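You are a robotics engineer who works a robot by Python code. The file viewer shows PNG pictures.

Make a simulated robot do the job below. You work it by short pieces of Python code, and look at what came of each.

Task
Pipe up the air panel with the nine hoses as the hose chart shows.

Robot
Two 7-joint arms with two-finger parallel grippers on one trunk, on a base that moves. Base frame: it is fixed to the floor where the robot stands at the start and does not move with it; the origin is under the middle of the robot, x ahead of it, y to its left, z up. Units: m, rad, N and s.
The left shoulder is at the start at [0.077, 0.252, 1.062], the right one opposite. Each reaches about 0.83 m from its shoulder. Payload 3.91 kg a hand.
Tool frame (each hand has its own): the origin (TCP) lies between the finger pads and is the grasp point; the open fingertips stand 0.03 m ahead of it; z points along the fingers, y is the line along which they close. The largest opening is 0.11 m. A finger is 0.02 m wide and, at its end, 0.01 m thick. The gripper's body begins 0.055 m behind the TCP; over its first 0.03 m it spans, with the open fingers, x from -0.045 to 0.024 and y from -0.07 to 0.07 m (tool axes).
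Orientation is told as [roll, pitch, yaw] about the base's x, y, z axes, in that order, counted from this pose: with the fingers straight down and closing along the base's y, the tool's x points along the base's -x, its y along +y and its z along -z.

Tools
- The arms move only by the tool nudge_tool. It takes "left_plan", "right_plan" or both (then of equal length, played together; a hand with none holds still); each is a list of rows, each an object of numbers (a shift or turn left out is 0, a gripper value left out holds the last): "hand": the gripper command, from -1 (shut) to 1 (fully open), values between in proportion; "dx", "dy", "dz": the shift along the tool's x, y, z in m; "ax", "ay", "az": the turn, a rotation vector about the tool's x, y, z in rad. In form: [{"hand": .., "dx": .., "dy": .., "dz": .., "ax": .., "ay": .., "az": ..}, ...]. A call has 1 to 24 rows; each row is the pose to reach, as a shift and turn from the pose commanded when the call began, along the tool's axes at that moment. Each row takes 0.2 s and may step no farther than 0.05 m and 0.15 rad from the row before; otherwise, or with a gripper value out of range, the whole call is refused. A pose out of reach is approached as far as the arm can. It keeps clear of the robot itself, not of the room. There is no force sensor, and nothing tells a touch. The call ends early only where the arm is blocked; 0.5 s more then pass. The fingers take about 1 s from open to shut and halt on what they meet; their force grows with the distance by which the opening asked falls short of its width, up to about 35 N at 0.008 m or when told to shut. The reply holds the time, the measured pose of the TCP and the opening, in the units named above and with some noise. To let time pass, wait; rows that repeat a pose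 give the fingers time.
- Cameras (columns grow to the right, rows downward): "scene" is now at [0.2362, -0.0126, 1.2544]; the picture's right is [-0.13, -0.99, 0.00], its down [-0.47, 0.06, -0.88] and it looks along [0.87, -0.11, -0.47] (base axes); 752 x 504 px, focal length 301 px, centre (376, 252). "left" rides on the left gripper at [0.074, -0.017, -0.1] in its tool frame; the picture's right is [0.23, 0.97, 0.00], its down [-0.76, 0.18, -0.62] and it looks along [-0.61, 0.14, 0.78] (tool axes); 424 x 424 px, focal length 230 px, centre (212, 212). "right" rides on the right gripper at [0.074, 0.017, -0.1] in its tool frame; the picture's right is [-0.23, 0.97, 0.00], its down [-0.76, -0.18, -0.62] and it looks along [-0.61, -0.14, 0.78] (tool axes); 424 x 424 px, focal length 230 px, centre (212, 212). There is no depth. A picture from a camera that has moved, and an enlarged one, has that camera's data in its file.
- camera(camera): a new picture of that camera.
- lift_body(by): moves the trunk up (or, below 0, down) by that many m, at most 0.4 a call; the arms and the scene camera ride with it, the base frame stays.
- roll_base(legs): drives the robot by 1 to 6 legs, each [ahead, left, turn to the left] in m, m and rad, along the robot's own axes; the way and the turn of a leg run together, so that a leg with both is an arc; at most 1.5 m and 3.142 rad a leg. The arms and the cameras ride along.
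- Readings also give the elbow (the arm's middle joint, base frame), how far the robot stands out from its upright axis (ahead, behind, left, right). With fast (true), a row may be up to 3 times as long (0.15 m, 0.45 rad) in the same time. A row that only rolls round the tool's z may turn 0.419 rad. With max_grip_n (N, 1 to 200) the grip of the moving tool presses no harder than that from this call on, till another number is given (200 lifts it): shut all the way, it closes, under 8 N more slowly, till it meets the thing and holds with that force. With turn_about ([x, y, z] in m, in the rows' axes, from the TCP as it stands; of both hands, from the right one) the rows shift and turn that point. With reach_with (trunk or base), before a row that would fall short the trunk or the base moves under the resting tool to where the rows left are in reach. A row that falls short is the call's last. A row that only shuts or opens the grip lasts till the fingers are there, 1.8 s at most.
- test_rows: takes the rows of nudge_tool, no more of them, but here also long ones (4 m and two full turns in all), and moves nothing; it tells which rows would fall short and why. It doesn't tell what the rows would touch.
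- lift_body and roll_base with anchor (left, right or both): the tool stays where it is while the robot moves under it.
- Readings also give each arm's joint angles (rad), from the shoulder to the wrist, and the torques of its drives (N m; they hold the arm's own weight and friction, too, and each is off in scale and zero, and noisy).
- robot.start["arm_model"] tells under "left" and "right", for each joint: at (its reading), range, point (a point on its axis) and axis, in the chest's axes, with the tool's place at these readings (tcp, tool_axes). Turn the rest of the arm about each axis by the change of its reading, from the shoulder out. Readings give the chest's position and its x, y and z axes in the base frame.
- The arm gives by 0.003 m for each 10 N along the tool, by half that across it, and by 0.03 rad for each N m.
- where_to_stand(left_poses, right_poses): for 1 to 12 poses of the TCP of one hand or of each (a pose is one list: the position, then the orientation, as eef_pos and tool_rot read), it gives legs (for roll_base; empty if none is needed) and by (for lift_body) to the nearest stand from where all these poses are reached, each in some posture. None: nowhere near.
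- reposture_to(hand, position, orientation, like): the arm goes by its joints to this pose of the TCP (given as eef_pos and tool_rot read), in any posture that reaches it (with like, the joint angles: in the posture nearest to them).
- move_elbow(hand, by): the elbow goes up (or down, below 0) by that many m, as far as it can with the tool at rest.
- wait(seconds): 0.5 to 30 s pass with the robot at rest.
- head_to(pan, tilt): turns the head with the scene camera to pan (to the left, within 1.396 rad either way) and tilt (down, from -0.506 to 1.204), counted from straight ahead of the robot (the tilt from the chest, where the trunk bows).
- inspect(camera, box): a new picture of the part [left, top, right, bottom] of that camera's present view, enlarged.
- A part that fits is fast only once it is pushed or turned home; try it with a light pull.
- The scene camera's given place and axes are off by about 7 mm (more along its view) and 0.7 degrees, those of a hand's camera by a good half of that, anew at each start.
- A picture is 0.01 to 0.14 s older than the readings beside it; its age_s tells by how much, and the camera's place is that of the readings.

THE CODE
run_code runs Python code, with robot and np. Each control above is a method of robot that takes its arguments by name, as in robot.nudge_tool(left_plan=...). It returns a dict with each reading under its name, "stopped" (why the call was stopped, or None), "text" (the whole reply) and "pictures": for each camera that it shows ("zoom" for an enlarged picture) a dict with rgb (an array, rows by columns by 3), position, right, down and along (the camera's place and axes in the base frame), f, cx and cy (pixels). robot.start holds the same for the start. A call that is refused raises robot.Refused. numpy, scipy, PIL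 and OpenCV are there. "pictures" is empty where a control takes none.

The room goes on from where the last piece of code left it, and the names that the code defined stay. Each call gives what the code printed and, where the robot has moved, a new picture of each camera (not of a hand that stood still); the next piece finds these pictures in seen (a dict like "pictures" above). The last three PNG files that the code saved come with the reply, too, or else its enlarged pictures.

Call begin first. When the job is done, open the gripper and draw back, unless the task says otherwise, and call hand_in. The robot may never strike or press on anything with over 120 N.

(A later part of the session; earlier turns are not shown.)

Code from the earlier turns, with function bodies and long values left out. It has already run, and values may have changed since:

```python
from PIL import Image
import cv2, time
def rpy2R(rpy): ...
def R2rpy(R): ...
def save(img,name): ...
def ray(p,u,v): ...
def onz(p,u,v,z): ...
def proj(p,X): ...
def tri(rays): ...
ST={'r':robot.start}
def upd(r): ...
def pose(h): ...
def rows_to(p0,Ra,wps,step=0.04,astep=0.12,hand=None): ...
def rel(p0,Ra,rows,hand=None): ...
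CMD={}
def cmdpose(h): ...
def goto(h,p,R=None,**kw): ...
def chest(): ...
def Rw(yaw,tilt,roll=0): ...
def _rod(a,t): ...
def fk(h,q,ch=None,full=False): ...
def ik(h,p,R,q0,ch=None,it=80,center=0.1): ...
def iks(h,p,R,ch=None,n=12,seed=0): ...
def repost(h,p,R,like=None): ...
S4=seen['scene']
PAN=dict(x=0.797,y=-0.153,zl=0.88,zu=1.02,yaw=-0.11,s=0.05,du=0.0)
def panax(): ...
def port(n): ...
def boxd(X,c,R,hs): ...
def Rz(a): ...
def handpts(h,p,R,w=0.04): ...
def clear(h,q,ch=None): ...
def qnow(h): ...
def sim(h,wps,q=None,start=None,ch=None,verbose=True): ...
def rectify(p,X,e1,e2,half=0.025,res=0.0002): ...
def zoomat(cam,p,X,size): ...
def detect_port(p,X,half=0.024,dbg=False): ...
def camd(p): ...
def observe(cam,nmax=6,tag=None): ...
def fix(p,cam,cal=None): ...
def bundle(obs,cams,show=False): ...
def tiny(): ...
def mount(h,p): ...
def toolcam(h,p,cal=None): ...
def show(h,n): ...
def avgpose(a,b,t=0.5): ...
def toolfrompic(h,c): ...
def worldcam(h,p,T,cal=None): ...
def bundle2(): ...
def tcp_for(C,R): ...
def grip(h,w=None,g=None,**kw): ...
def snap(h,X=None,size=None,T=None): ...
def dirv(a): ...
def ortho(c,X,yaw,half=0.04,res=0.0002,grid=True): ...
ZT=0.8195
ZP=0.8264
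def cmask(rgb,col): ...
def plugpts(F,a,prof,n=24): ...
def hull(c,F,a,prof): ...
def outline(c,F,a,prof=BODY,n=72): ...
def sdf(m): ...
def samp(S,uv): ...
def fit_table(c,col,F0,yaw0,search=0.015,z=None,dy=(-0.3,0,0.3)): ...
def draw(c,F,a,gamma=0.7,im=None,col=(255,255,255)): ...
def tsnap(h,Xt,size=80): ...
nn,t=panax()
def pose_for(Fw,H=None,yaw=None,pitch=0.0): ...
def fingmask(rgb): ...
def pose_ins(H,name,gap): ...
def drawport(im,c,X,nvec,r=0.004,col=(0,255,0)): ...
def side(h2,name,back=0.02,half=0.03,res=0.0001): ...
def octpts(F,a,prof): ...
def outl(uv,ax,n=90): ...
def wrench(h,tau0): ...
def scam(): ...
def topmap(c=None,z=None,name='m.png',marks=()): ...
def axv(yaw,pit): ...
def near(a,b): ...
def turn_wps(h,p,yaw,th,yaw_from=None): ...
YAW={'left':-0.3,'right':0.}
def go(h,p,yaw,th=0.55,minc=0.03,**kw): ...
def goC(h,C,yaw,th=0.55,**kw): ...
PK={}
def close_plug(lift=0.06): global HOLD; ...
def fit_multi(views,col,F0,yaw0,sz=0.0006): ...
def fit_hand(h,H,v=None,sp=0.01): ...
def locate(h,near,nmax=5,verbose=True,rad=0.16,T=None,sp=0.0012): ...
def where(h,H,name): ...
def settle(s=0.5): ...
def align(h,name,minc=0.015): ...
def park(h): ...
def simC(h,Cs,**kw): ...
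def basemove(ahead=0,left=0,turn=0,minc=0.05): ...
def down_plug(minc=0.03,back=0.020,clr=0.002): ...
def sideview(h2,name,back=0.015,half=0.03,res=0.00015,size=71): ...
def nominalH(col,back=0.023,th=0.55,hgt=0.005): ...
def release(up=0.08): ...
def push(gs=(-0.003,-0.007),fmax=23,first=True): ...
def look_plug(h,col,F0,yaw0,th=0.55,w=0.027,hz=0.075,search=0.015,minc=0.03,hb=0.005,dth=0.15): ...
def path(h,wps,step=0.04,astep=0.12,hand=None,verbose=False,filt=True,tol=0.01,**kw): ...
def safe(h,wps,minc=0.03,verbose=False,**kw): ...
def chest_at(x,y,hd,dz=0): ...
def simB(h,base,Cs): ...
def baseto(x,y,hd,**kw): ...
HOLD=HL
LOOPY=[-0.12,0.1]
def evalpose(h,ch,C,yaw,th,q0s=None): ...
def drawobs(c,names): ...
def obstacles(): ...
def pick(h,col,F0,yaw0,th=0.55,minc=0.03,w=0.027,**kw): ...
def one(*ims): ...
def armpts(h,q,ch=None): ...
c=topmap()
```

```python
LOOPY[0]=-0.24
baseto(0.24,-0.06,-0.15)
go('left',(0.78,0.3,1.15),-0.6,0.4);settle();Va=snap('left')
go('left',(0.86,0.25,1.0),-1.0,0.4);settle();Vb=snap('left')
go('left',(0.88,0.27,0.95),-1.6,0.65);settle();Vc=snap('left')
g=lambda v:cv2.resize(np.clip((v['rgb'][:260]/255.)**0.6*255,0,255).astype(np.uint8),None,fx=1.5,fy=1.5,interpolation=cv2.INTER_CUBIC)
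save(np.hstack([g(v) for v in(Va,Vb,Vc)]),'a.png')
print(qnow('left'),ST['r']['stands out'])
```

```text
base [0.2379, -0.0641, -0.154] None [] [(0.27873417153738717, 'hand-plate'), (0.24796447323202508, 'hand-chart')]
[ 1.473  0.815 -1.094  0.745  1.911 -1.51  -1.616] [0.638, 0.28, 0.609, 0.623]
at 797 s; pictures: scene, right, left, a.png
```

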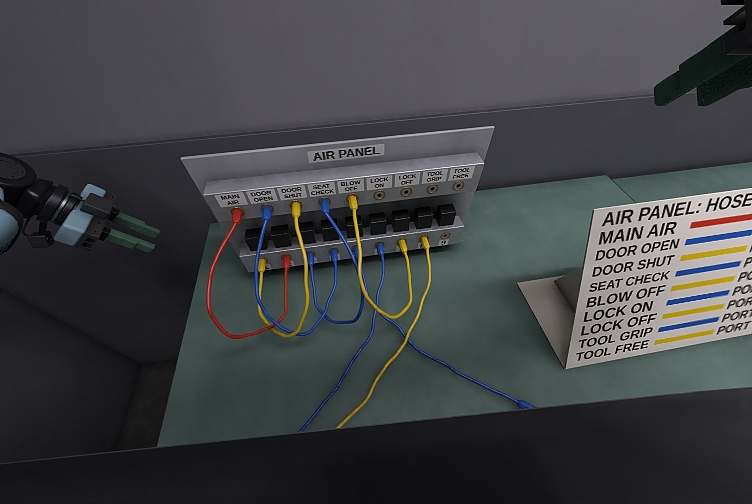

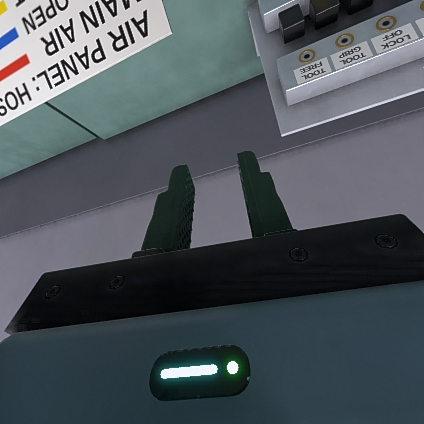

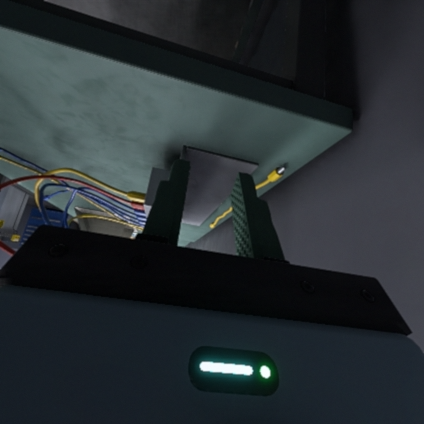

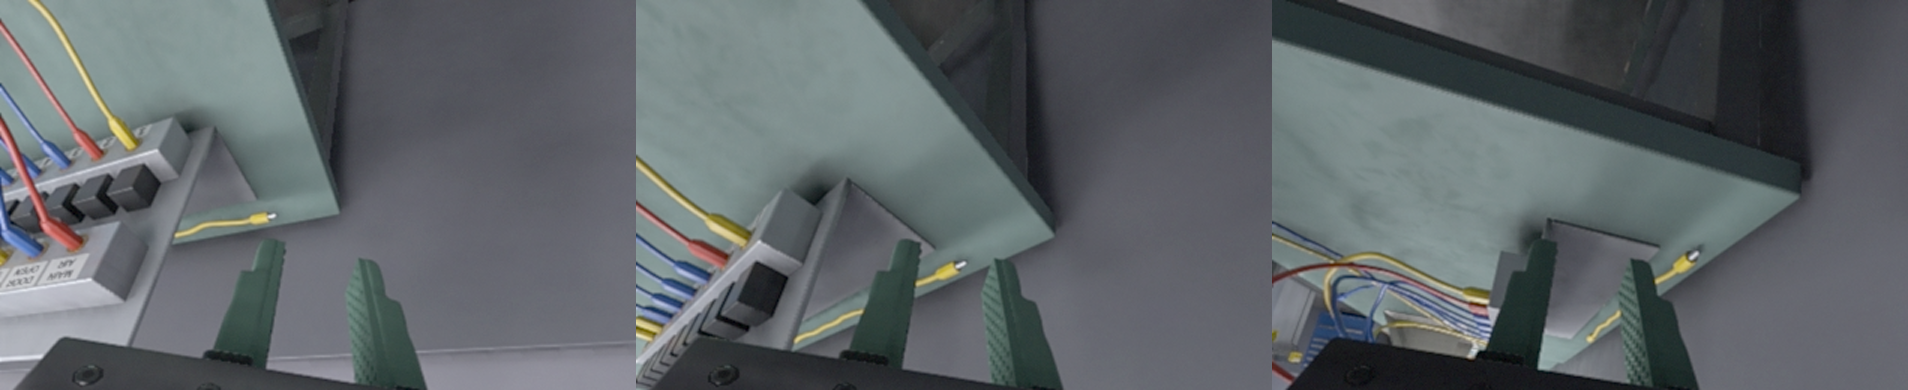

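```python
def t3(a,b,c): return tri([ray(Va,a[0]/1.5,a[1]/1.5),ray(Vb,(b[0]-636)/1.5,b[1]/1.5),ray(Vc,(c[0]-1272)/1.5,c[1]/1.5)])
print('table corner',t3((339,213),(1053,237),(1801,195)))
print('foot corner',t3((256,198),(934,248),(1659,246)))
print('plate foot',t3((215,127),(848,179),(1548,221)))
print('tip',t3((275,216),(965,262),(1697,254)))
Sc=scam()
def lineplane(c,a,b):
    o,d1=ray(c,*a);_,d2=ray(c,*b);n=np.cross(d1,d2);n/=np.linalg.norm(n);return n,n@o
def dado(c,u,v0,w=8):
    col=c['rgb'][int(v0)-w:int(v0)+w+1,int(u)-4:int(u)+5].astype(float).mean((1,2));d=np.abs(np.diff(col));return (u+.5,int(v0)-w+d.argmax()+1)
pl=[lineplane(Va,dado(Va,205,238),dado(Va,415,228)),lineplane(Sc,dado(Sc,20,156),dado(Sc,620,102)),lineplane(fix(S4,'scene'),dado(S4,230,167),dado(S4,720,154))]
for y in (0.3,0.1,-0.3):
    for idx in ((0,1),(0,2)):
        A=np.array([pl[i][0][[0,2]] for i in idx]);b=np.array([pl[i][1]-pl[i][0][1]*y for i in idx]);print(y,idx,np.linalg.solve(A,b))
z=zoomat('left',Vc,np.array([1.0,0.2,0.82]),110);save(np.clip((z['rgb']/255.)**0.5*255,0,255).astype(np.uint8)[::-1,::-1],'a.png')
save(ortho(Va,(0.95,0.0,ZP),0,half=0.2,res=0.001),'b.png')
```

```text
table corner (array([1.0263, 0.201 , 0.816 ]), [0.0003770737573640709, 0.0004337471242498871, 0.0006179105636142917])
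foot corner (array([0.9575, 0.0959, 0.8202]), [0.0005522265720835428, 0.001034753779659487, 0.0004994086128237133])
plate foot (array([0.8465, 0.1065, 0.823 ]), [0.0005250871454534071, 0.0015179150728720676, 0.0014548049907830405])
tip (array([0.99  , 0.1123, 0.8289]), [0.0012668036376103674, 0.0022913927499592073, 0.0010721522419970654])
0.3 (0, 1) [1.0397 1.0495]
0.3 (0, 2) [1.4537 0.8607]
0.1 (0, 1) [1.0491 1.0366]
0.1 (0, 2) [1.164  0.9841]
-0.3 (0, 1) [1.0678 1.0107]
-0.3 (0, 2) [0.5848 1.231 ]
at 797 s; pictures: a.png, b.png
```

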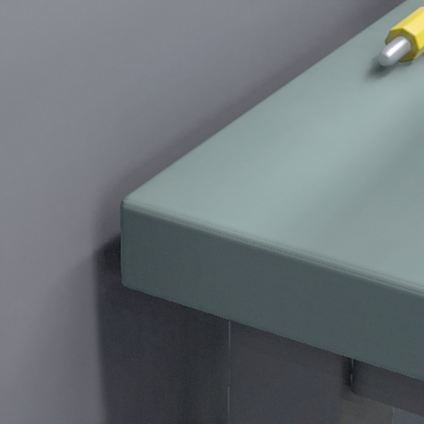

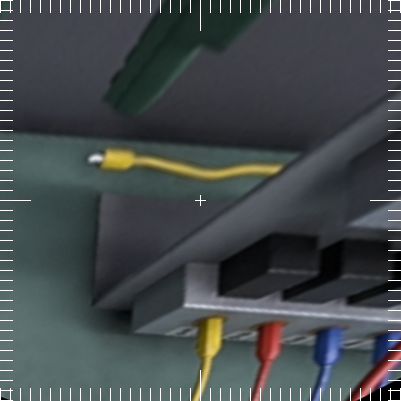

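```python
go('left',(0.84,0.33,0.96),-0.5,0.75);settle();W1=snap('left')
go('left',(0.83,0.33,1.28),-0.3,0.55);settle();W2=snap('left')
save(np.hstack([g(v) for v in(W1,W2)]),'a.png')
for W in (W1,W2): print(W['position'],[proj(W,np.array([1.035+0.092*(y-0.1),y,1.04])).round() for y in (0.15,0.3,0.45)])
```

```text
[0.7195 0.3766 0.9848] [array([139., 275.]), array([232., 294.]), array([351., 319.])]
[0.7098 0.3492 1.3301] [array([145., 127.]), array([224., 134.]), array([307., 141.])]
at 803 s; pictures: scene, left, a.png
```

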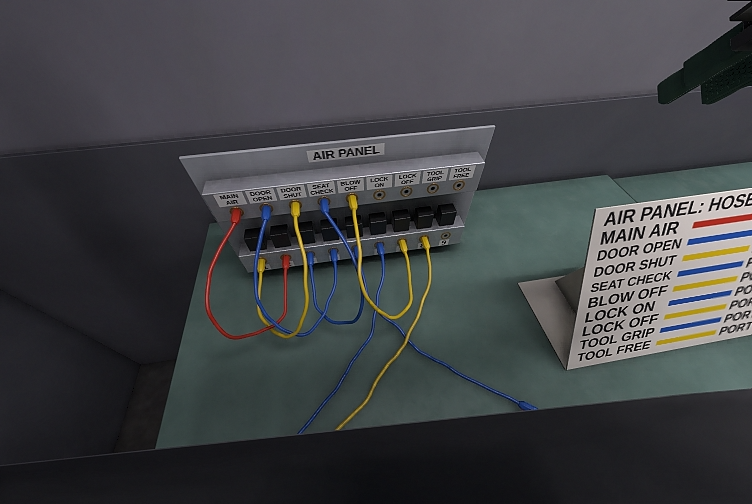

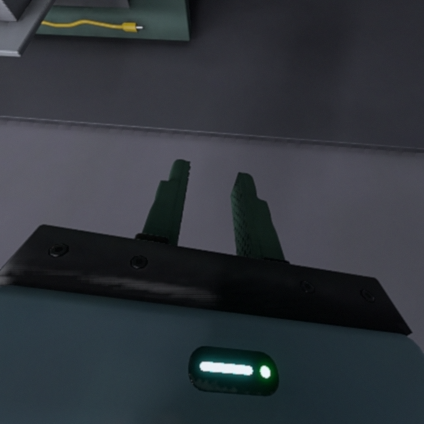

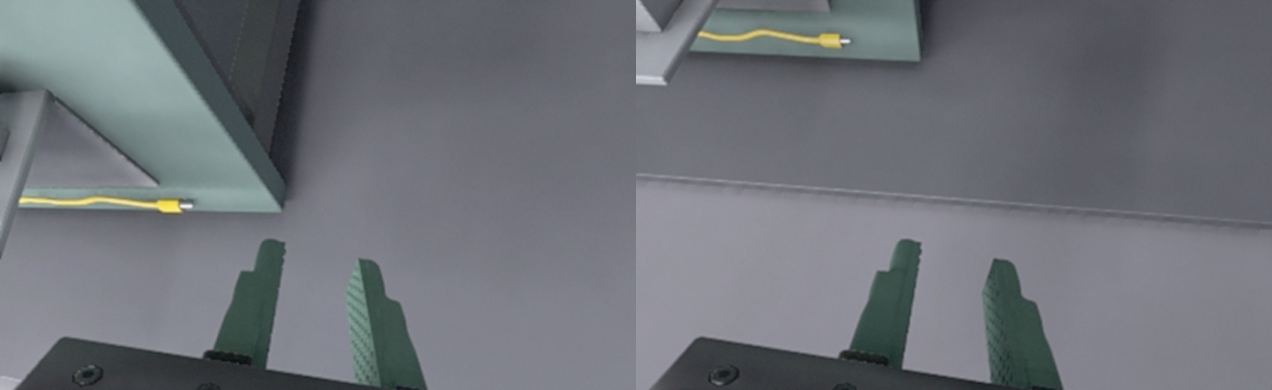

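```python
go('left',(0.85,0.33,1.04),-0.3,1.15);settle();W3=snap('left')
def findline(c,us,vr):
    pts=[]
    for u in us:
        col=c['rgb'][vr[0]:vr[1],u-3:u+4].astype(float).mean((1,2));col=cv2.GaussianBlur(col[:,None],(0,0),0.8)[:,0]
        d=col[2:-2]-0.5*(col[:-4]+col[4:]);i=d.argmax();pts.append((u+.5,vr[0]+i+2.5))
    pts=np.array(pts);k=np.polyfit(pts[:,0],pts[:,1],1);print(pts[:,1]-np.polyval(k,pts[:,0]))
    return lineplane(c,(us[0],np.polyval(k,us[0])),(us[-1],np.polyval(k,us[-1])))
pA=findline(W2,[40,100,160,260,320,380],(110,156))
print([proj(W3,np.array([1.035+0.092*(y-0.1),y,1.05])).round() for y in (0.15,0.3,0.45)])
save(g(W3),'a.png')
```

```text
[ 0.2391 -0.3747  0.0115  0.3218 -0.292   0.0943]
[array([121., 163.]), array([219., 186.]), array([323., 209.])]
at 805 s; pictures: scene, left, a.png
```

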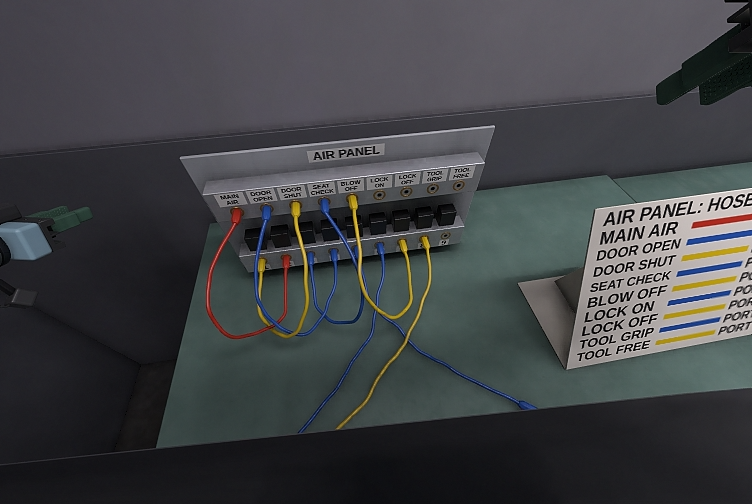

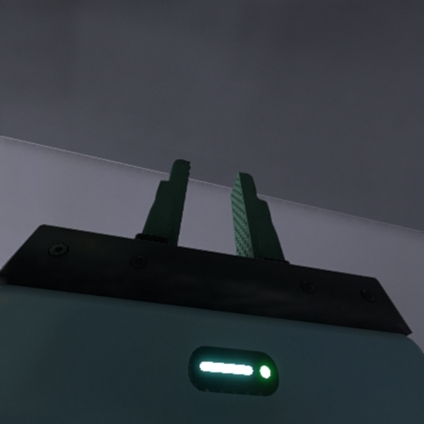

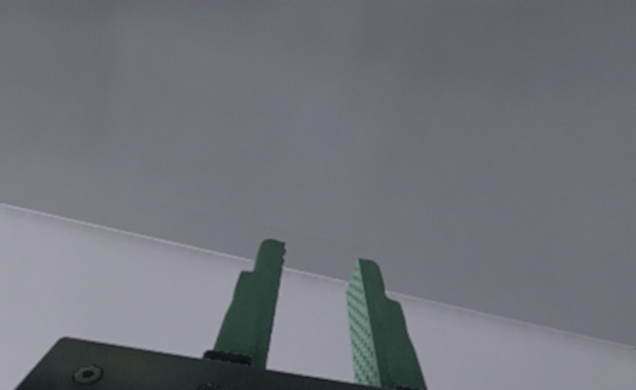

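```python
pB=lineplane(W3,(0.5,136.5),(423,231.5))
for y in (0.3,0.1):
    A=np.array([p_[0][[0,2]] for p_ in(pA,pB)]);b=np.array([p_[1]-p_[0][1]*y for p_ in(pA,pB)]);print(y,np.linalg.solve(A,b))
WX=float(np.linalg.solve(A,b)[0])
F4,yw4,e=fit_table(worldcam('left',W2,cmdpose('left')) if False else W2,'y',np.array([0.99,0.098,ZP]),1.5,0.006);print(F4,yw4,e)
print(tri([ray(W1,194/1.5,206/1.5),ray(W2,(850-636)/1.5,41/1.5),ray(Va,275/1.5,216/1.5)]))
_ob4=obstacles
def obstacles():
    ob=_ob4();ob['wall']=(np.array([WX,0.1,1.])+Rz(-0.092)@np.array([0.5,0,0]),Rz(-0.092),np.array([0.5,2,1.]))
    ob['table']=(np.array([0.663,-0.49,0.7995]),Rz(-0.092),np.array([0.302,0.72,0.02]))
    nn,t=panax();ob['foot']=(np.array([PAN['x'],PAN['y'],0.822])+nn*0.095,Rz(PAN['yaw']),np.array([0.056,0.262,0.004]));return ob
def Rf(yaw,th): return Rw(yaw,th)@Rz(np.pi)
CF=np.array([-0.01,0,0.03])
def tcpf(C,R): return np.array(C,float)-R@CF
def handclear(h,p,R,w):
    B,rb=handpts(h,p,R)
    ex=[(x,s*(w/2+o),z) for x in(-0.01,0.01) for s in(-1,1) for o,z in((0.01,0.03),(0.016,0.0),(0.02,-0.05))]+[(-0.062,y,z) for y in(-0.02,0.02) for z in(-0.09,-0.13)]
    B=np.vstack([B,p+np.array(ex)@R.T,p-R[:,2]*0.19]);rb=np.r_[rb,np.zeros(len(ex)),0.052];out={}
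    for n,(c,Rb,hs) in obstacles().items():
        d=boxd(B,c,Rb,hs)-rb
        if n in('table','foot'):d=np.r_[d[:-len(ex)-1],d[-5:]]
        out[n]=round(float(d.min()),3)
    return sorted(out.items(),key=lambda a:a[1])[:4]
for yaw in(-0.8,-0.95,-1.1):
    for th in(0.8,0.95):
        R=Rf(yaw,th);print(yaw,th,handclear('left',tcpf((0.987,0.084,0.8215),R),R,0.032))
```

```text
0.3 [1.0412 1.0488]
0.1 [1.0257 1.0495]
[0.9891 0.0972 0.8264] 1.5678997706972888 1.3744912108443361
(array([0.9912, 0.1123, 0.828 ]), [0.0012293380833319812, 0.0011169698666269356, 0.0016768165282633313])
-0.8 0.8 [('plate', 0.005), ('wall', 0.01), ('lower', 0.026), ('foot', 0.028)]
-0.8 0.95 [('plate', 0.008), ('wall', 0.011), ('foot', 0.014), ('table', 0.021)]
-0.95 0.8 [('wall', 0.006), ('plate', 0.022), ('foot', 0.028), ('table', 0.034)]
-0.95 0.95 [('wall', 0.01), ('foot', 0.018), ('table', 0.021), ('plate', 0.021)]
-1.1 0.8 [('wall', -0.004), ('table', 0.034), ('plate', 0.034), ('foot', 0.036)]
-1.1 0.95 [('wall', 0.002), ('table', 0.021), ('foot', 0.029), ('plate', 0.034)]
at 805 s; pictures: none, as the robot has not moved
```

```python
go('right',(0.56,-0.36,1.33),-0.2,0.7)
go('left',(0.8,0.32,1.15),-0.95,0.95)
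upd(robot.lift_body(by=-0.1));CMD.clear();print(ST['r']['text'].split('\n')[-1],chest()[0],pose('left')[0],pose('right')[0],[clear(h,qnow(h))[0] for h in('left','right')])
r=go('left',(0.82,0.3,1.05),-0.95,0.95);print([l for l in r['text'].split('\n') if 'allow' in l],qnow('left'))
p,R=cmdpose('left')
for s in(1,-1): sim('left',[(p,R@Rz(s*np.pi*i/4)) for i in(1,2,3,4)]+[(tcpf((0.95,0.12,0.9),Rf(-0.95,0.95)),Rf(-0.95,0.95)),(tcpf((0.987,0.084,0.8215),Rf(-0.95,0.95)),Rf(-0.95,0.95))])
```

```text
head pan, tilt: [-0.098, 0.899] [ 0.2874 -0.0713  1.1166] [0.7999 0.32   1.0507] [ 0.5592 -0.3606  1.23  ] [(0.20354461937296997, 'hand-wall'), (0.17392403572163562, 'arm-chart')]
["left joints allow a turn about the tool's z of: [2.269, -3.665]"] [ 1.173  1.503 -0.456  1.716  2.142 -1.018 -0.731]
sim left q [ 1.41  0.69 -0.81  1.18  1.57 -0.83 -2.99] margin 0.01 err 0.263 elbow [0.6  0.33 0.96] [('hand-table', -0.009), ('hand-plate', 0.001), ('hand-wall', 0.014), ('hand-lower', 0.03)]
sim left q [ 1.33  0.61 -0.6   1.18  1.42 -0.94  2.4 ] margin 0.40 err 0.000 elbow [0.59 0.31 0.93] [('hand-plate', 0.013), ('hand-wall', 0.014), ('hand-foot', 0.018), ('hand-table', 0.021)]
at 811 s; pictures: scene, right, left
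```

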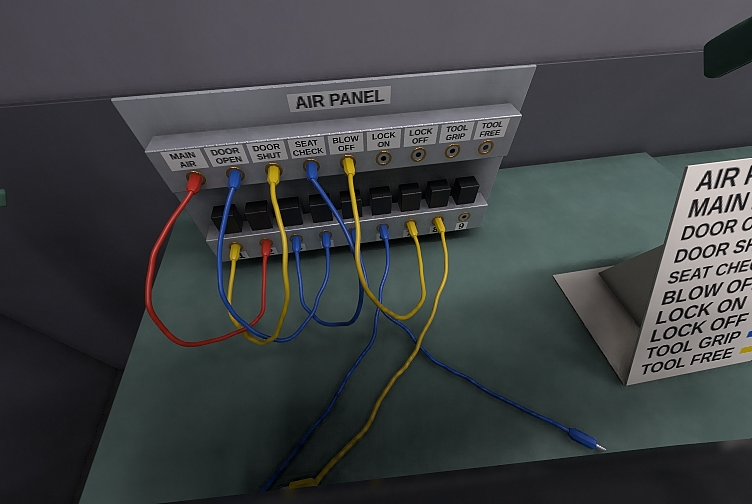

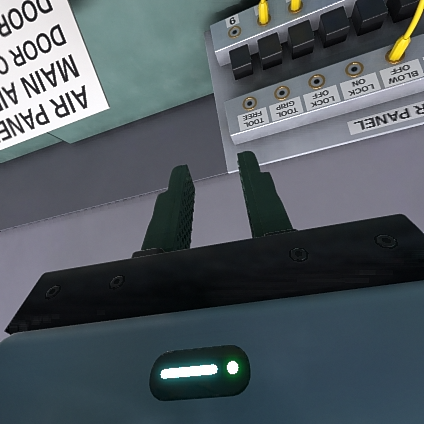

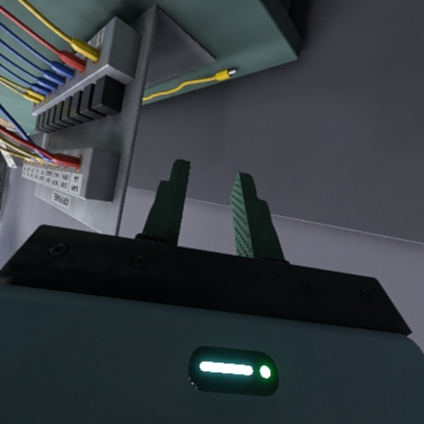

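```python
grip('left',0.036)
safe('left',[(p,R@Rz(-np.pi*i/4)) for i in(1,2,3,4)])
RF=Rf(-0.95,0.95)
safe('left',[(tcpf((0.95,0.17,0.92),RF),RF)],minc=0.02)
safe('left',[(tcpf((0.98,0.10,0.865),RF),RF)],minc=0.012,step=0.02);settle()
print(qnow('left'),[(round(d,3),n) for d,n in clear('left',qnow('left'))[:4]],ST['r']['left_elbow'])
v=snap('left',np.array([0.99,0.085,ZP]),130);F4,yw4,e=fit_table(v,'y',np.array([0.99,0.098,ZP]),1.53,0.005);print(F4,yw4,e)
save(np.hstack([draw(v,F4,dirv(yw4)),cv2.resize(ortho(v,(0.99,0.085,ZP),0,half=0.06,res=0.0003),(424,424))]),'a.png')
```

```text
clr 0.022 hand-wall
[ 1.456  0.756 -0.801  1.281  1.56  -0.89   2.508] [(0.022, 'hand-wall'), (0.024, 'hand-plate'), (0.042, 'hand-lower'), (0.054, 'hand-valves')] [0.597, 0.3529, 0.973]
[0.9917 0.0991 0.8264] 1.5034698126513044 0.5556214522296513
at 822 s; pictures: scene, left, a.png
```

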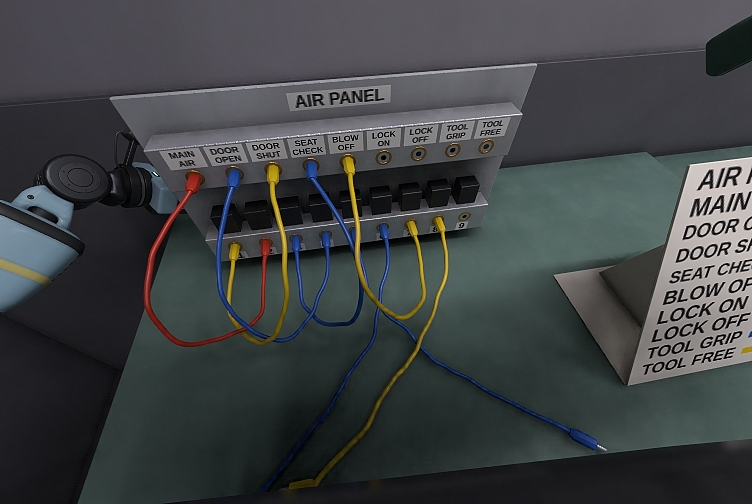

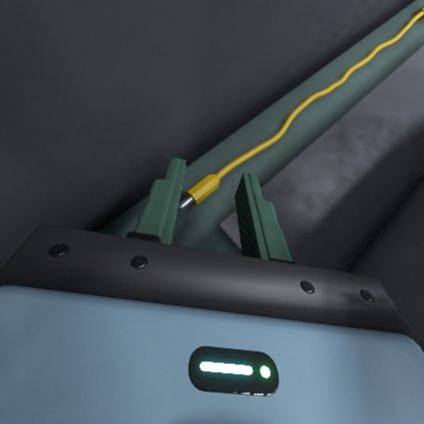

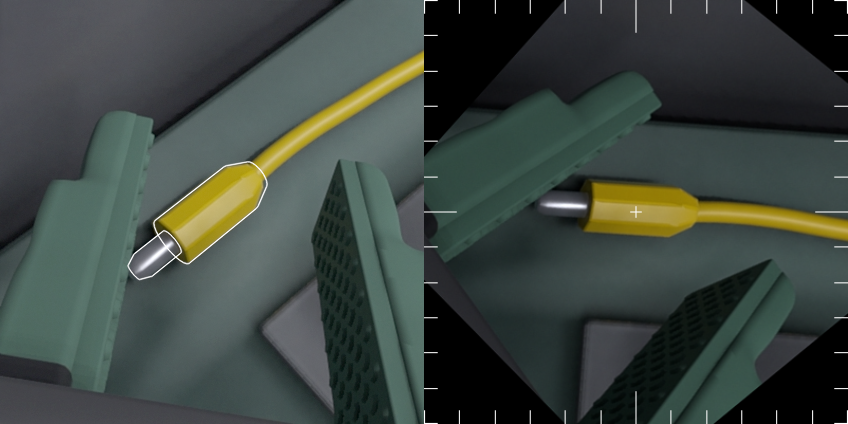

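```python
Cf=np.array([0.9885,0.085,ZT+0.002])
safe('left',[(tcpf(Cf+[0,0,0.018],RF),RF)],minc=0.008,step=0.012)
tau0=np.array(ST['r']['left_joint torques'])
safe('left',[(tcpf(Cf,RF),RF)],minc=0.008,step=0.006,filt=False);settle()
print('force',wrench('left',tau0),pose('left')[0]-cmdpose('left')[0])
im0=snap('left',Cf,130)['rgb']
grip('left',0.02);r=grip('left',g=-1);print(r['left_gripper_width'])
im1=snap('left',Cf,130)['rgb']
safe('left',[(tcpf(Cf+[-0.006,0.012,0.03],RF),RF),(tcpf((0.965,0.15,0.89),RF),RF)],minc=0.008,step=0.012)
print(ST['r']['left_gripper_width']);save(np.hstack([im0,im1]),'a.png')
```

```text
clr 0.014 hand-wall
   clr 0.014 hand-wall
force [-2.6027  1.2518  1.7954] [-0.0015 -0.0011 -0.0016]
0.0126
0.0125
at 829 s; pictures: scene, left, a.png
```

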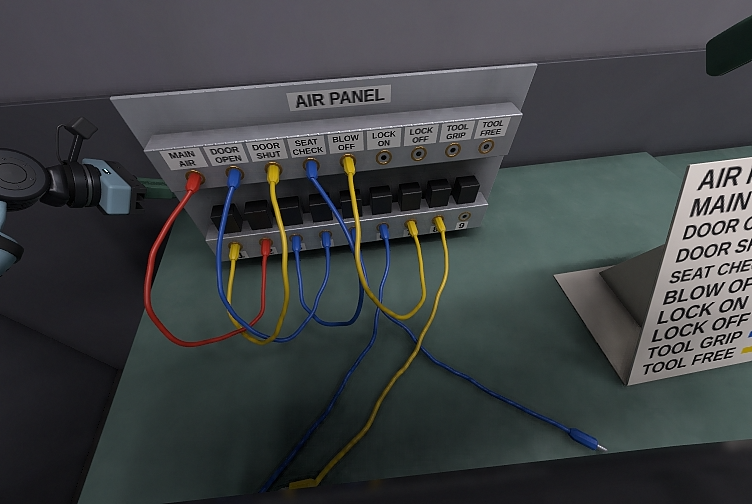

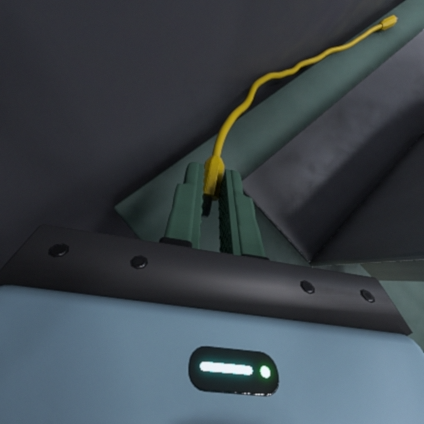

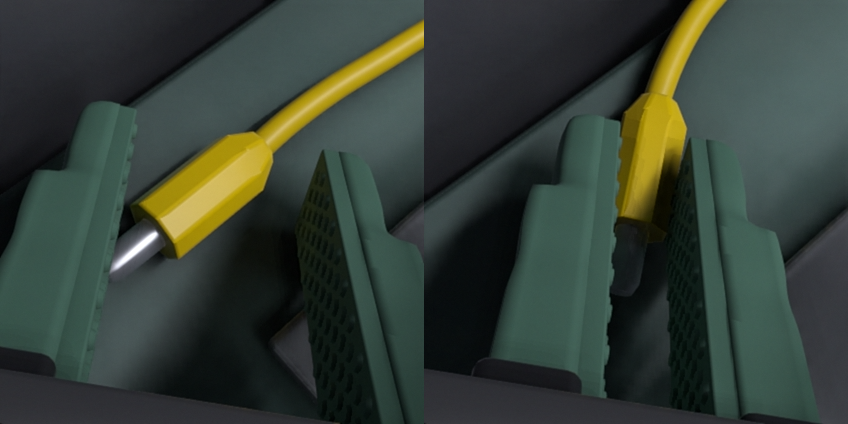

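```python
def goF(C,yaw,th,**kw):
    R=Rf(yaw,th);r=safe('left',[(tcpf(C,R),R)],**kw)
    if r is None or r.get('bad'):raise RuntimeError('no move')
    print(C,qnow('left').round(2),ST['r']['left_gripper_width'])
goF((0.95,0.19,1.0),-0.95,0.95,minc=0.012,step=0.02)
goF((0.935,0.19,1.15),-0.85,0.9,minc=0.012,step=0.015)
goF((0.90,0.185,1.24),-0.7,0.85,minc=0.012,step=0.01)
settle(1)
```

```text
(0.95, 0.19, 1.0) [ 1.58  0.99 -0.69  1.4   1.72 -1.14  2.55] 0.0125
(0.935, 0.19, 1.15) [ 1.96  0.94 -0.74  1.37  1.61 -1.41  2.84] 0.0125
SKIP left [0.8878 0.1953 1.2673] margin 0.01 err 0.034 [('hand-wall', 0.092), ('hand-plate', 0.127), ('hand-upper', 0.167), ('arm-wall', 0.179)] [ 2.25  0.9  -0.86  1.38  1.55 -1.57  2.99]
Traceback (most recent call last):
  File "code97", line 8, in <module>
    goF((0.90,0.185,1.24),-0.7,0.85,minc=0.012,step=0.01)
    ~~~^^^^^^^^^^^^^^^^^^^^^^^^^^^^^^^^^^^^^^^^^^^^^^^^^^
  File "code97", line 4, in goF
    if r is None or r.get('bad'):raise RuntimeError('no move')
                                 ^^^^^^^^^^^^^^^^^^^^^^^^^^^^^
RuntimeError: no move
at 834 s; pictures: scene, left
```

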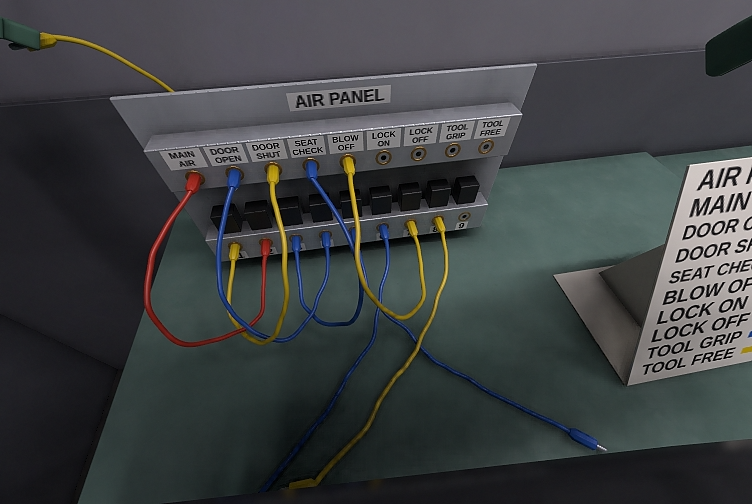

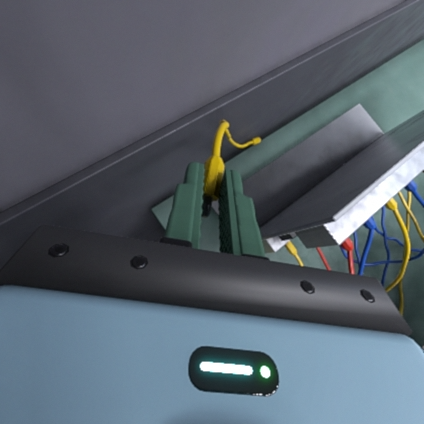

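```python
goF((0.91,0.24,1.15),-1.0,0.9,minc=0.012,step=0.012)
upd(robot.lift_body(by=0.08));CMD.clear();print(pose('left')[0],qnow('left'))
goF((0.87,0.30,1.22),-0.9,0.8,minc=0.012,step=0.008)
settle(1)
```

```text
(0.91, 0.24, 1.15) [ 1.94  1.   -0.68  1.27  1.76 -1.54  2.59] 0.0125
[0.9009 0.2553 1.2546] [ 1.693  0.805 -0.349  1.168  1.485 -1.703  2.541]
(0.87, 0.3, 1.22) [ 1.63  0.95 -0.31  1.3   1.5  -1.78  2.63] 0.0125
at 840 s; pictures: scene, right, left
```

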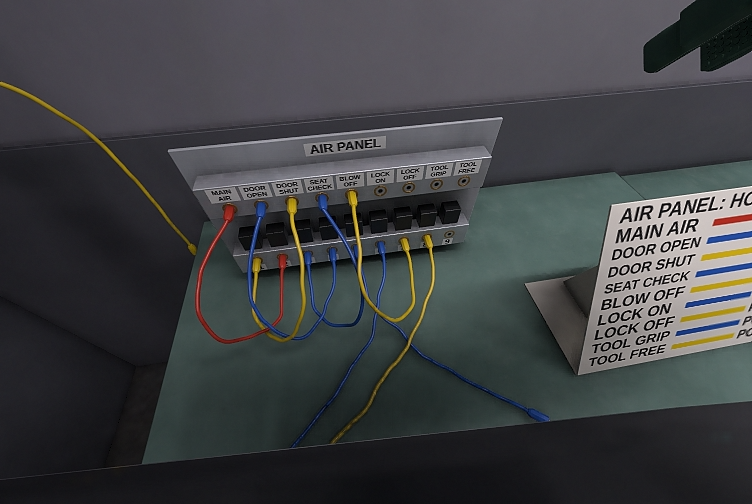

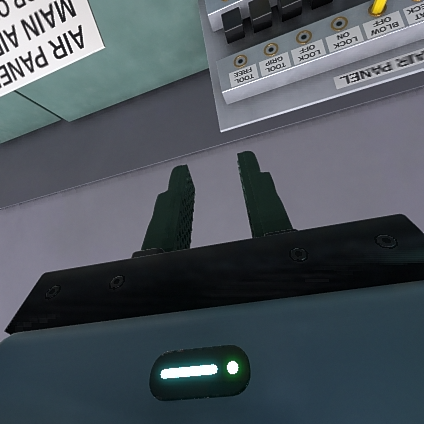

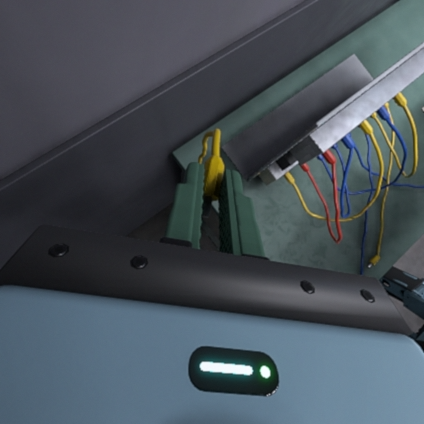

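```python
goF((0.85,0.30,1.30),-0.9,0.8,minc=0.012,step=0.008)
baseto(0.05,-0.05,-0.15);settle(1);p,R=cmdpose('left');print(p,R2rpy(R@Rz(np.pi)))
goF((0.46,0.29,1.31),-0.95,0.85,minc=0.012,step=0.008)
baseto(0.05,-0.42,-0.15);settle(2);print(pose('left')[0],qnow('left'))
upd(robot.head_to(pan=0.1,tilt=0.8))
```

```text
(0.85, 0.3, 1.3) [ 1.92  0.95 -0.49  1.19  1.55 -1.87  2.68] 0.0125
base [0.0478, -0.0464, -0.153] None [] [(0.31652462458899827, 'arm-table2'), (0.3826704053513567, 'arm-chart')]
[0.652  0.3252 1.3293] [-0.002  -0.801  -0.8966]
(0.46, 0.29, 1.31) [ 1.67  1.54 -0.36  1.9   2.17 -1.63  2.99] 0.0125
base [0.0505, -0.4244, -0.152] None [] [(0.3653867149871217, 'arm-table2'), (0.3600786960364867, 'arm-chart')]
[ 0.4515 -0.0725  1.3362] [ 1.667  1.548 -0.363  1.899  2.173 -1.616  2.981]
at 860 s; pictures: scene, right, left
```

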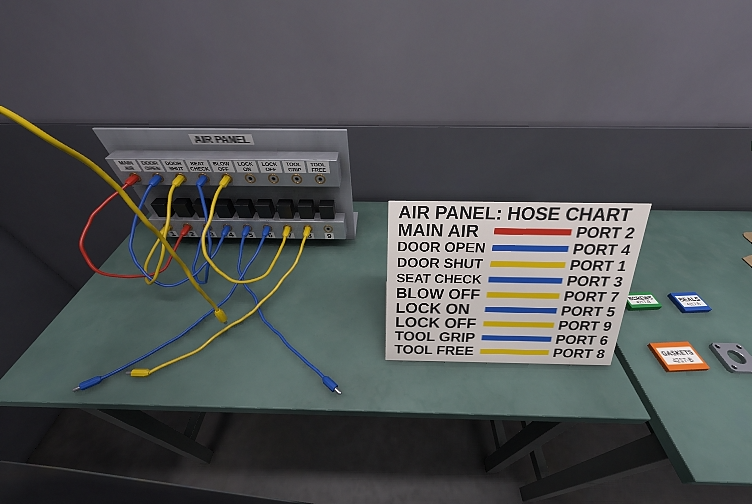

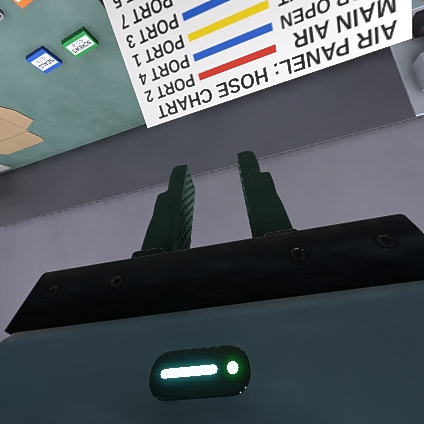

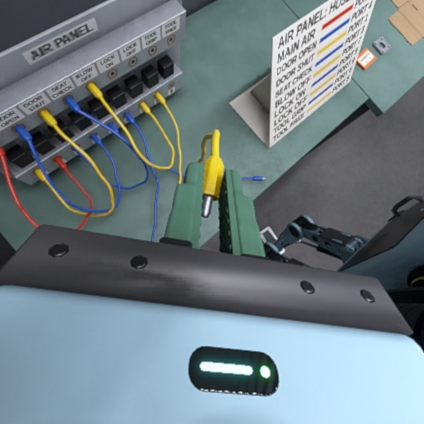

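```python
goF((0.53,-0.21,1.31),-1.35,0.85,minc=0.012,step=0.008)
goF((0.635,-0.30,1.30),-1.4,0.85,minc=0.012,step=0.007);settle(2)
goF((0.635,-0.30,1.22),-1.4,0.85,minc=0.012,step=0.005);settle(1)
c=topmap()
```

```text
(0.53, -0.21, 1.31) [ 1.92  1.04 -0.61  1.69  2.07 -1.71  2.88] 0.0125
(0.635, -0.3, 1.3) [ 1.99  0.69 -0.75  1.32  1.86 -1.68  2.7 ] 0.0125
(0.635, -0.3, 1.22) [ 1.78  0.79 -0.75  1.5   1.85 -1.54  2.66] 0.0125
at 875 s; pictures: scene, left, m.png
```

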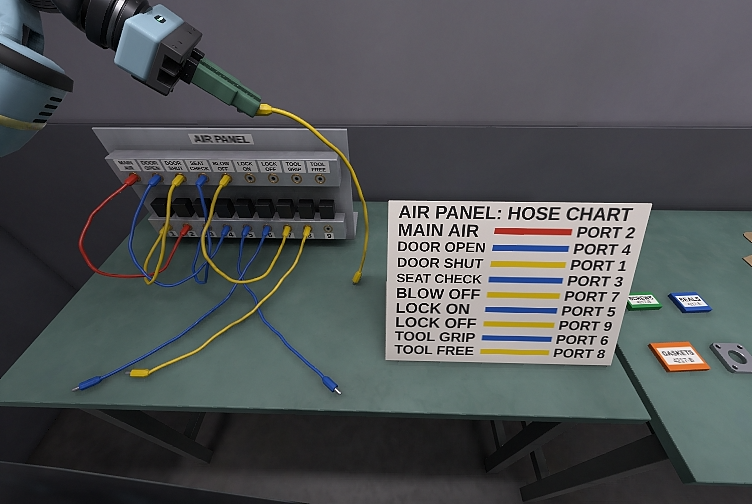

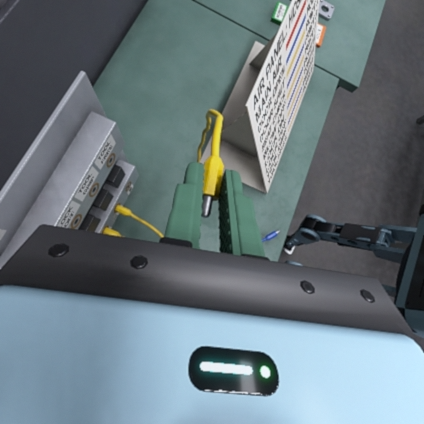

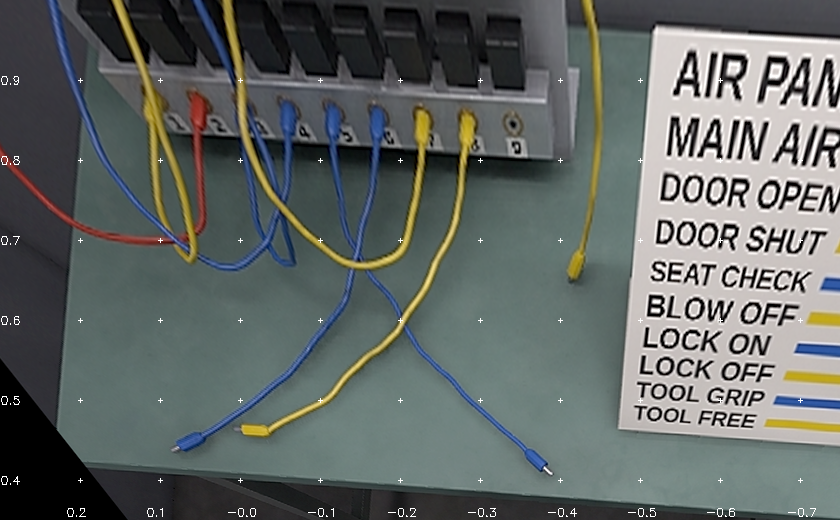

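```python
goF((0.56,-0.21,1.17),-1.2,0.85,minc=0.012,step=0.012)
goF((0.48,-0.13,1.05),-1.05,0.85,minc=0.012,step=0.015)
goF((0.42,-0.08,0.92),-1.0,0.85,minc=0.012,step=0.015)
goF((0.405,-0.07,ZT+0.005),-1.0,0.85,minc=0.012,step=0.015)
grip('left',0.03)
goF((0.405,-0.07,0.9),-1.0,0.85,minc=0.012,step=0.03)
goF((0.46,-0.1,1.08),-1.1,0.7,minc=0.012)
p,R=cmdpose('left');safe('left',[(p,R@Rz(np.pi*i/4)) for i in(1,2,3,4)]);YAW['left']=-1.1;print(qnow('left'))
c=topmap()
```

```text
(0.56, -0.21, 1.17) [ 1.46  1.25 -0.6   1.95  1.94 -1.31  2.78] 0.0125
(0.48, -0.13, 1.05) [ 1.18  1.91 -0.96  2.25  2.31 -0.66  2.28] 0.0125
(0.42, -0.08, 0.92) [ 1.32  1.97 -1.6   2.24  2.51 -0.43  1.67] 0.0125
   clr 0.03 hand-table
(0.405, -0.07, 0.8245) [ 1.6   1.83 -2.09  2.07  2.72 -0.34  1.26] 0.0125
(0.405, -0.07, 0.9) [ 1.43  1.98 -1.76  2.21  2.5  -0.44  1.61] 0.0307
(0.46, -0.1, 1.08) [ 1.21  1.96 -0.85  2.21  2.29 -0.92  2.34] 0.0307
[ 1.656  1.862 -1.154  2.217  2.14  -1.066 -0.667]
at 896 s; pictures: scene, left, m.png
```

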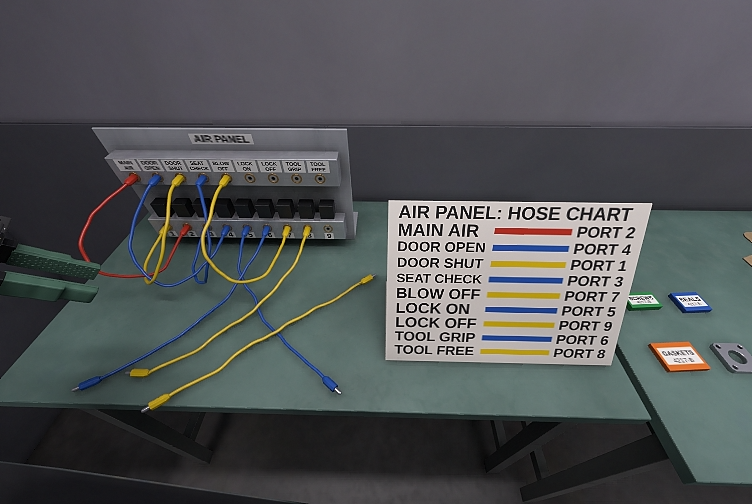

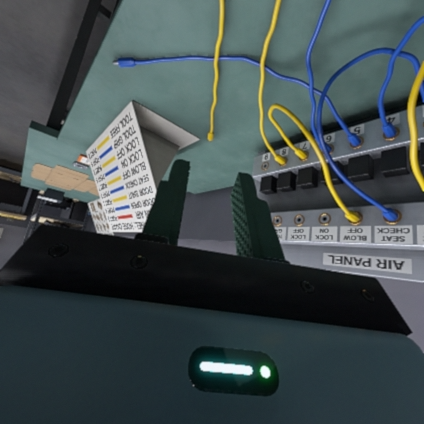

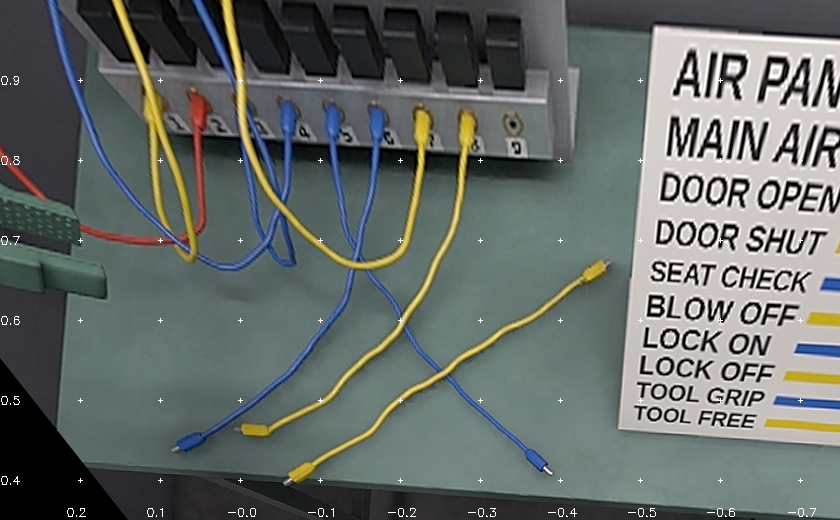

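```python
go('left',(0.52,-0.2,1.12),-1.0,0.55)
baseto(0.14,-0.41,-0.1)
F0=np.array([0.668,-0.453,ZP]);dv=dirv(-0.97)
simC('left',[((0.6,-0.33,0.93),-0.97,0.5),(F0-dv*0.04+[0,0,0.06],-0.97,0.45),(F0-dv*0.0235+[0,0,0.015],-0.97,0.55),(F0-dv*0.0235-[0,0,0.005],-0.97,0.55)])
goC('left',(0.6,-0.33,0.93),-0.97,0.5,minc=0.015)
pick('left','y',F0,-0.97,minc=0.015,hb=0.04,hz=0.06,dth=0.1)
go('left',(0.665,-0.385,0.925),-0.6,minc=0.012)
LOOPY[0]=-0.2
p,R=pose_ins(HOLD,'L9',0.035);go('left',p+t*(-0.03),PAN['yaw'],minc=0.012);settle()
T,n=locate('left','L9');one(PK['im'][:,424:])
```

```text
base [0.1377, -0.4115, -0.107] None [] [(0.14268711251489188, 'hand-loops'), (0.26593464910283904, 'arm-chart')]
sim left q [ 1.37  0.5  -1.4   1.72  0.89 -1.01  0.38] margin 0.27 err 0.000 elbow [ 0.48 -0.06  1.04] [('arm-loops', 0.003), ('hand-loops', 0.005), ('hand-chart', 0.015), ('hand-lower', 0.058)]
SKIP left [ 0.5968 -0.3254  0.9611] margin 0.272 err 0.0 [('hand-loops', 0.005), ('arm-loops', 0.09), ('hand-chart', 0.108), ('hand-upper', 0.115)] [ 1.51  0.86 -1.32  2.16  1.12 -1.2   0.42]
Traceback (most recent call last):
  File "code102", line 6, in <module>
    goC('left',(0.6,-0.33,0.93),-0.97,0.5,minc=0.015)
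    ~~~^^^^^^^^^^^^^^^^^^^^^^^^^^^^^^^^^^^^^^^^^^^^^^
  File "code35", line 26, in goC
    def goC(h,C,yaw,th=0.55,**kw): return go(h,tcp_for(C,Rw(yaw,th)),yaw,th,**kw)
                                          ~~^^^^^^^^^^^^^^^^^^^^^^^^^^^^^^^^^^^^^
  File "code35", line 23, in go
    if r is None: YAW[h]=y0;raise RuntimeError('skipped')
                            ^^^^^^^^^^^^^^^^^^^^^^^^^^^^^
RuntimeError: skipped
at 899 s; pictures: scene, right, left
```

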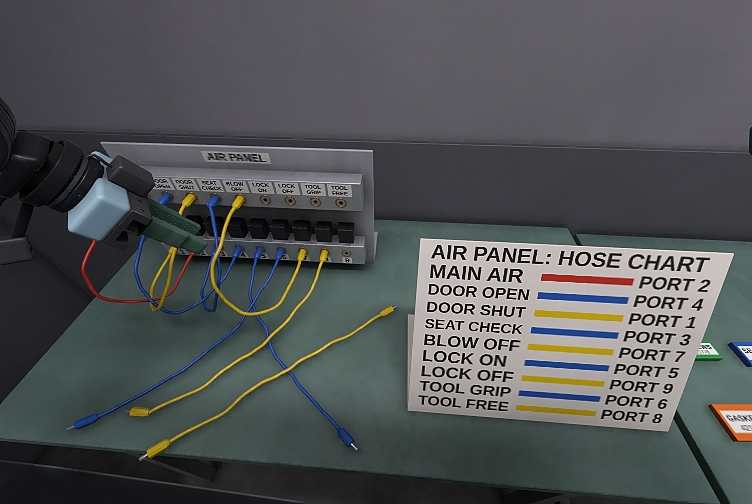

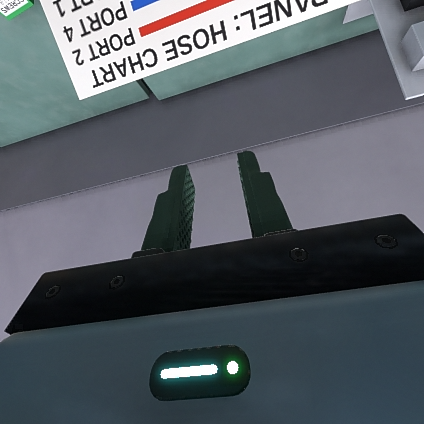

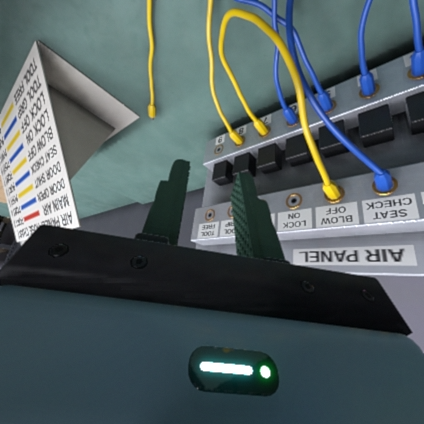

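```python
LOOPY[0]=-0.18
for yaw in(-0.97,-1.15):
  for hb,hz,th in((0.04,0.06,0.45),(0.05,0.06,0.55),(0.0235,0.015,0.55),(0.0235,-0.005,0.55),(0.0235,0.055,0.55)):
    R=Rw(yaw,th);print(yaw,hb,hz,th,handclear('left',tcp_for(F0-dirv(yaw)*hb+[0,0,hz],R),R,0.027)[:2])
```

```text
-0.97 0.04 0.06 0.45 [('chart', 0.015), ('upper', 0.062)]
-0.97 0.05 0.06 0.55 [('chart', 0.025), ('upper', 0.074)]
-0.97 0.0235 0.015 0.55 [('chart', 0.023), ('chartfoot', 0.045)]
-0.97 0.0235 -0.005 0.55 [('chart', 0.029), ('chartfoot', 0.037)]
-0.97 0.0235 0.055 0.55 [('chart', 0.016), ('upper', 0.06)]
-1.15 0.04 0.06 0.45 [('chart', 0.025), ('upper', 0.053)]
-1.15 0.05 0.06 0.55 [('chart', 0.04), ('upper', 0.061)]
-1.15 0.0235 0.015 0.55 [('chart', 0.034), ('chartfoot', 0.048)]
-1.15 0.0235 -0.005 0.55 [('chart', 0.039), ('chartfoot', 0.041)]
-1.15 0.0235 0.055 0.55 [('chart', 0.022), ('upper', 0.053)]
at 899 s; pictures: none, as the robot has not moved
```

```python
goC('left',(0.58,-0.31,1.0),-0.97,0.55,minc=0.015)
goC('left',(0.61,-0.36,0.89),-0.97,0.55,minc=0.015)
e=look_plug('left','y',F0,-0.97,minc=0.018,hb=0.05,hz=0.06,dth=0.0);assert e<0.9
down_plug(0.018,back=0.0235);PK['F']=PK['F']-dirv(PK['yaw'])*0.001;close_plug(lift=0.02)
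go('left',(0.665,-0.385,0.90),-0.7,minc=0.012)
p,R=pose_ins(HOLD,'L9',0.035);go('left',p+t*(-0.035),PAN['yaw'],minc=0.012);settle()
T,n=locate('left','L9');one(PK['im'][:,424:])
```

```text
clr 0.024 hand-chart
plug [ 0.6703 -0.4524  0.8264] -0.97 rms 0.26
   clr 0.023 hand-chart
2nd view along,left mm -0.8 0.1 dyaw -0.004 rms 0.29
   clr 0.03 arm-loops
down view along,left mm -2.7 -1.1
width 0.0126
inhand left,up mm [-0.06 -1.25] pitch,yaw [-0.001 -0.   ] n 19 med 0.04
   clr 0.032 arm-loops
no ports seen
at 911 s; pictures: scene, left, b.png
```

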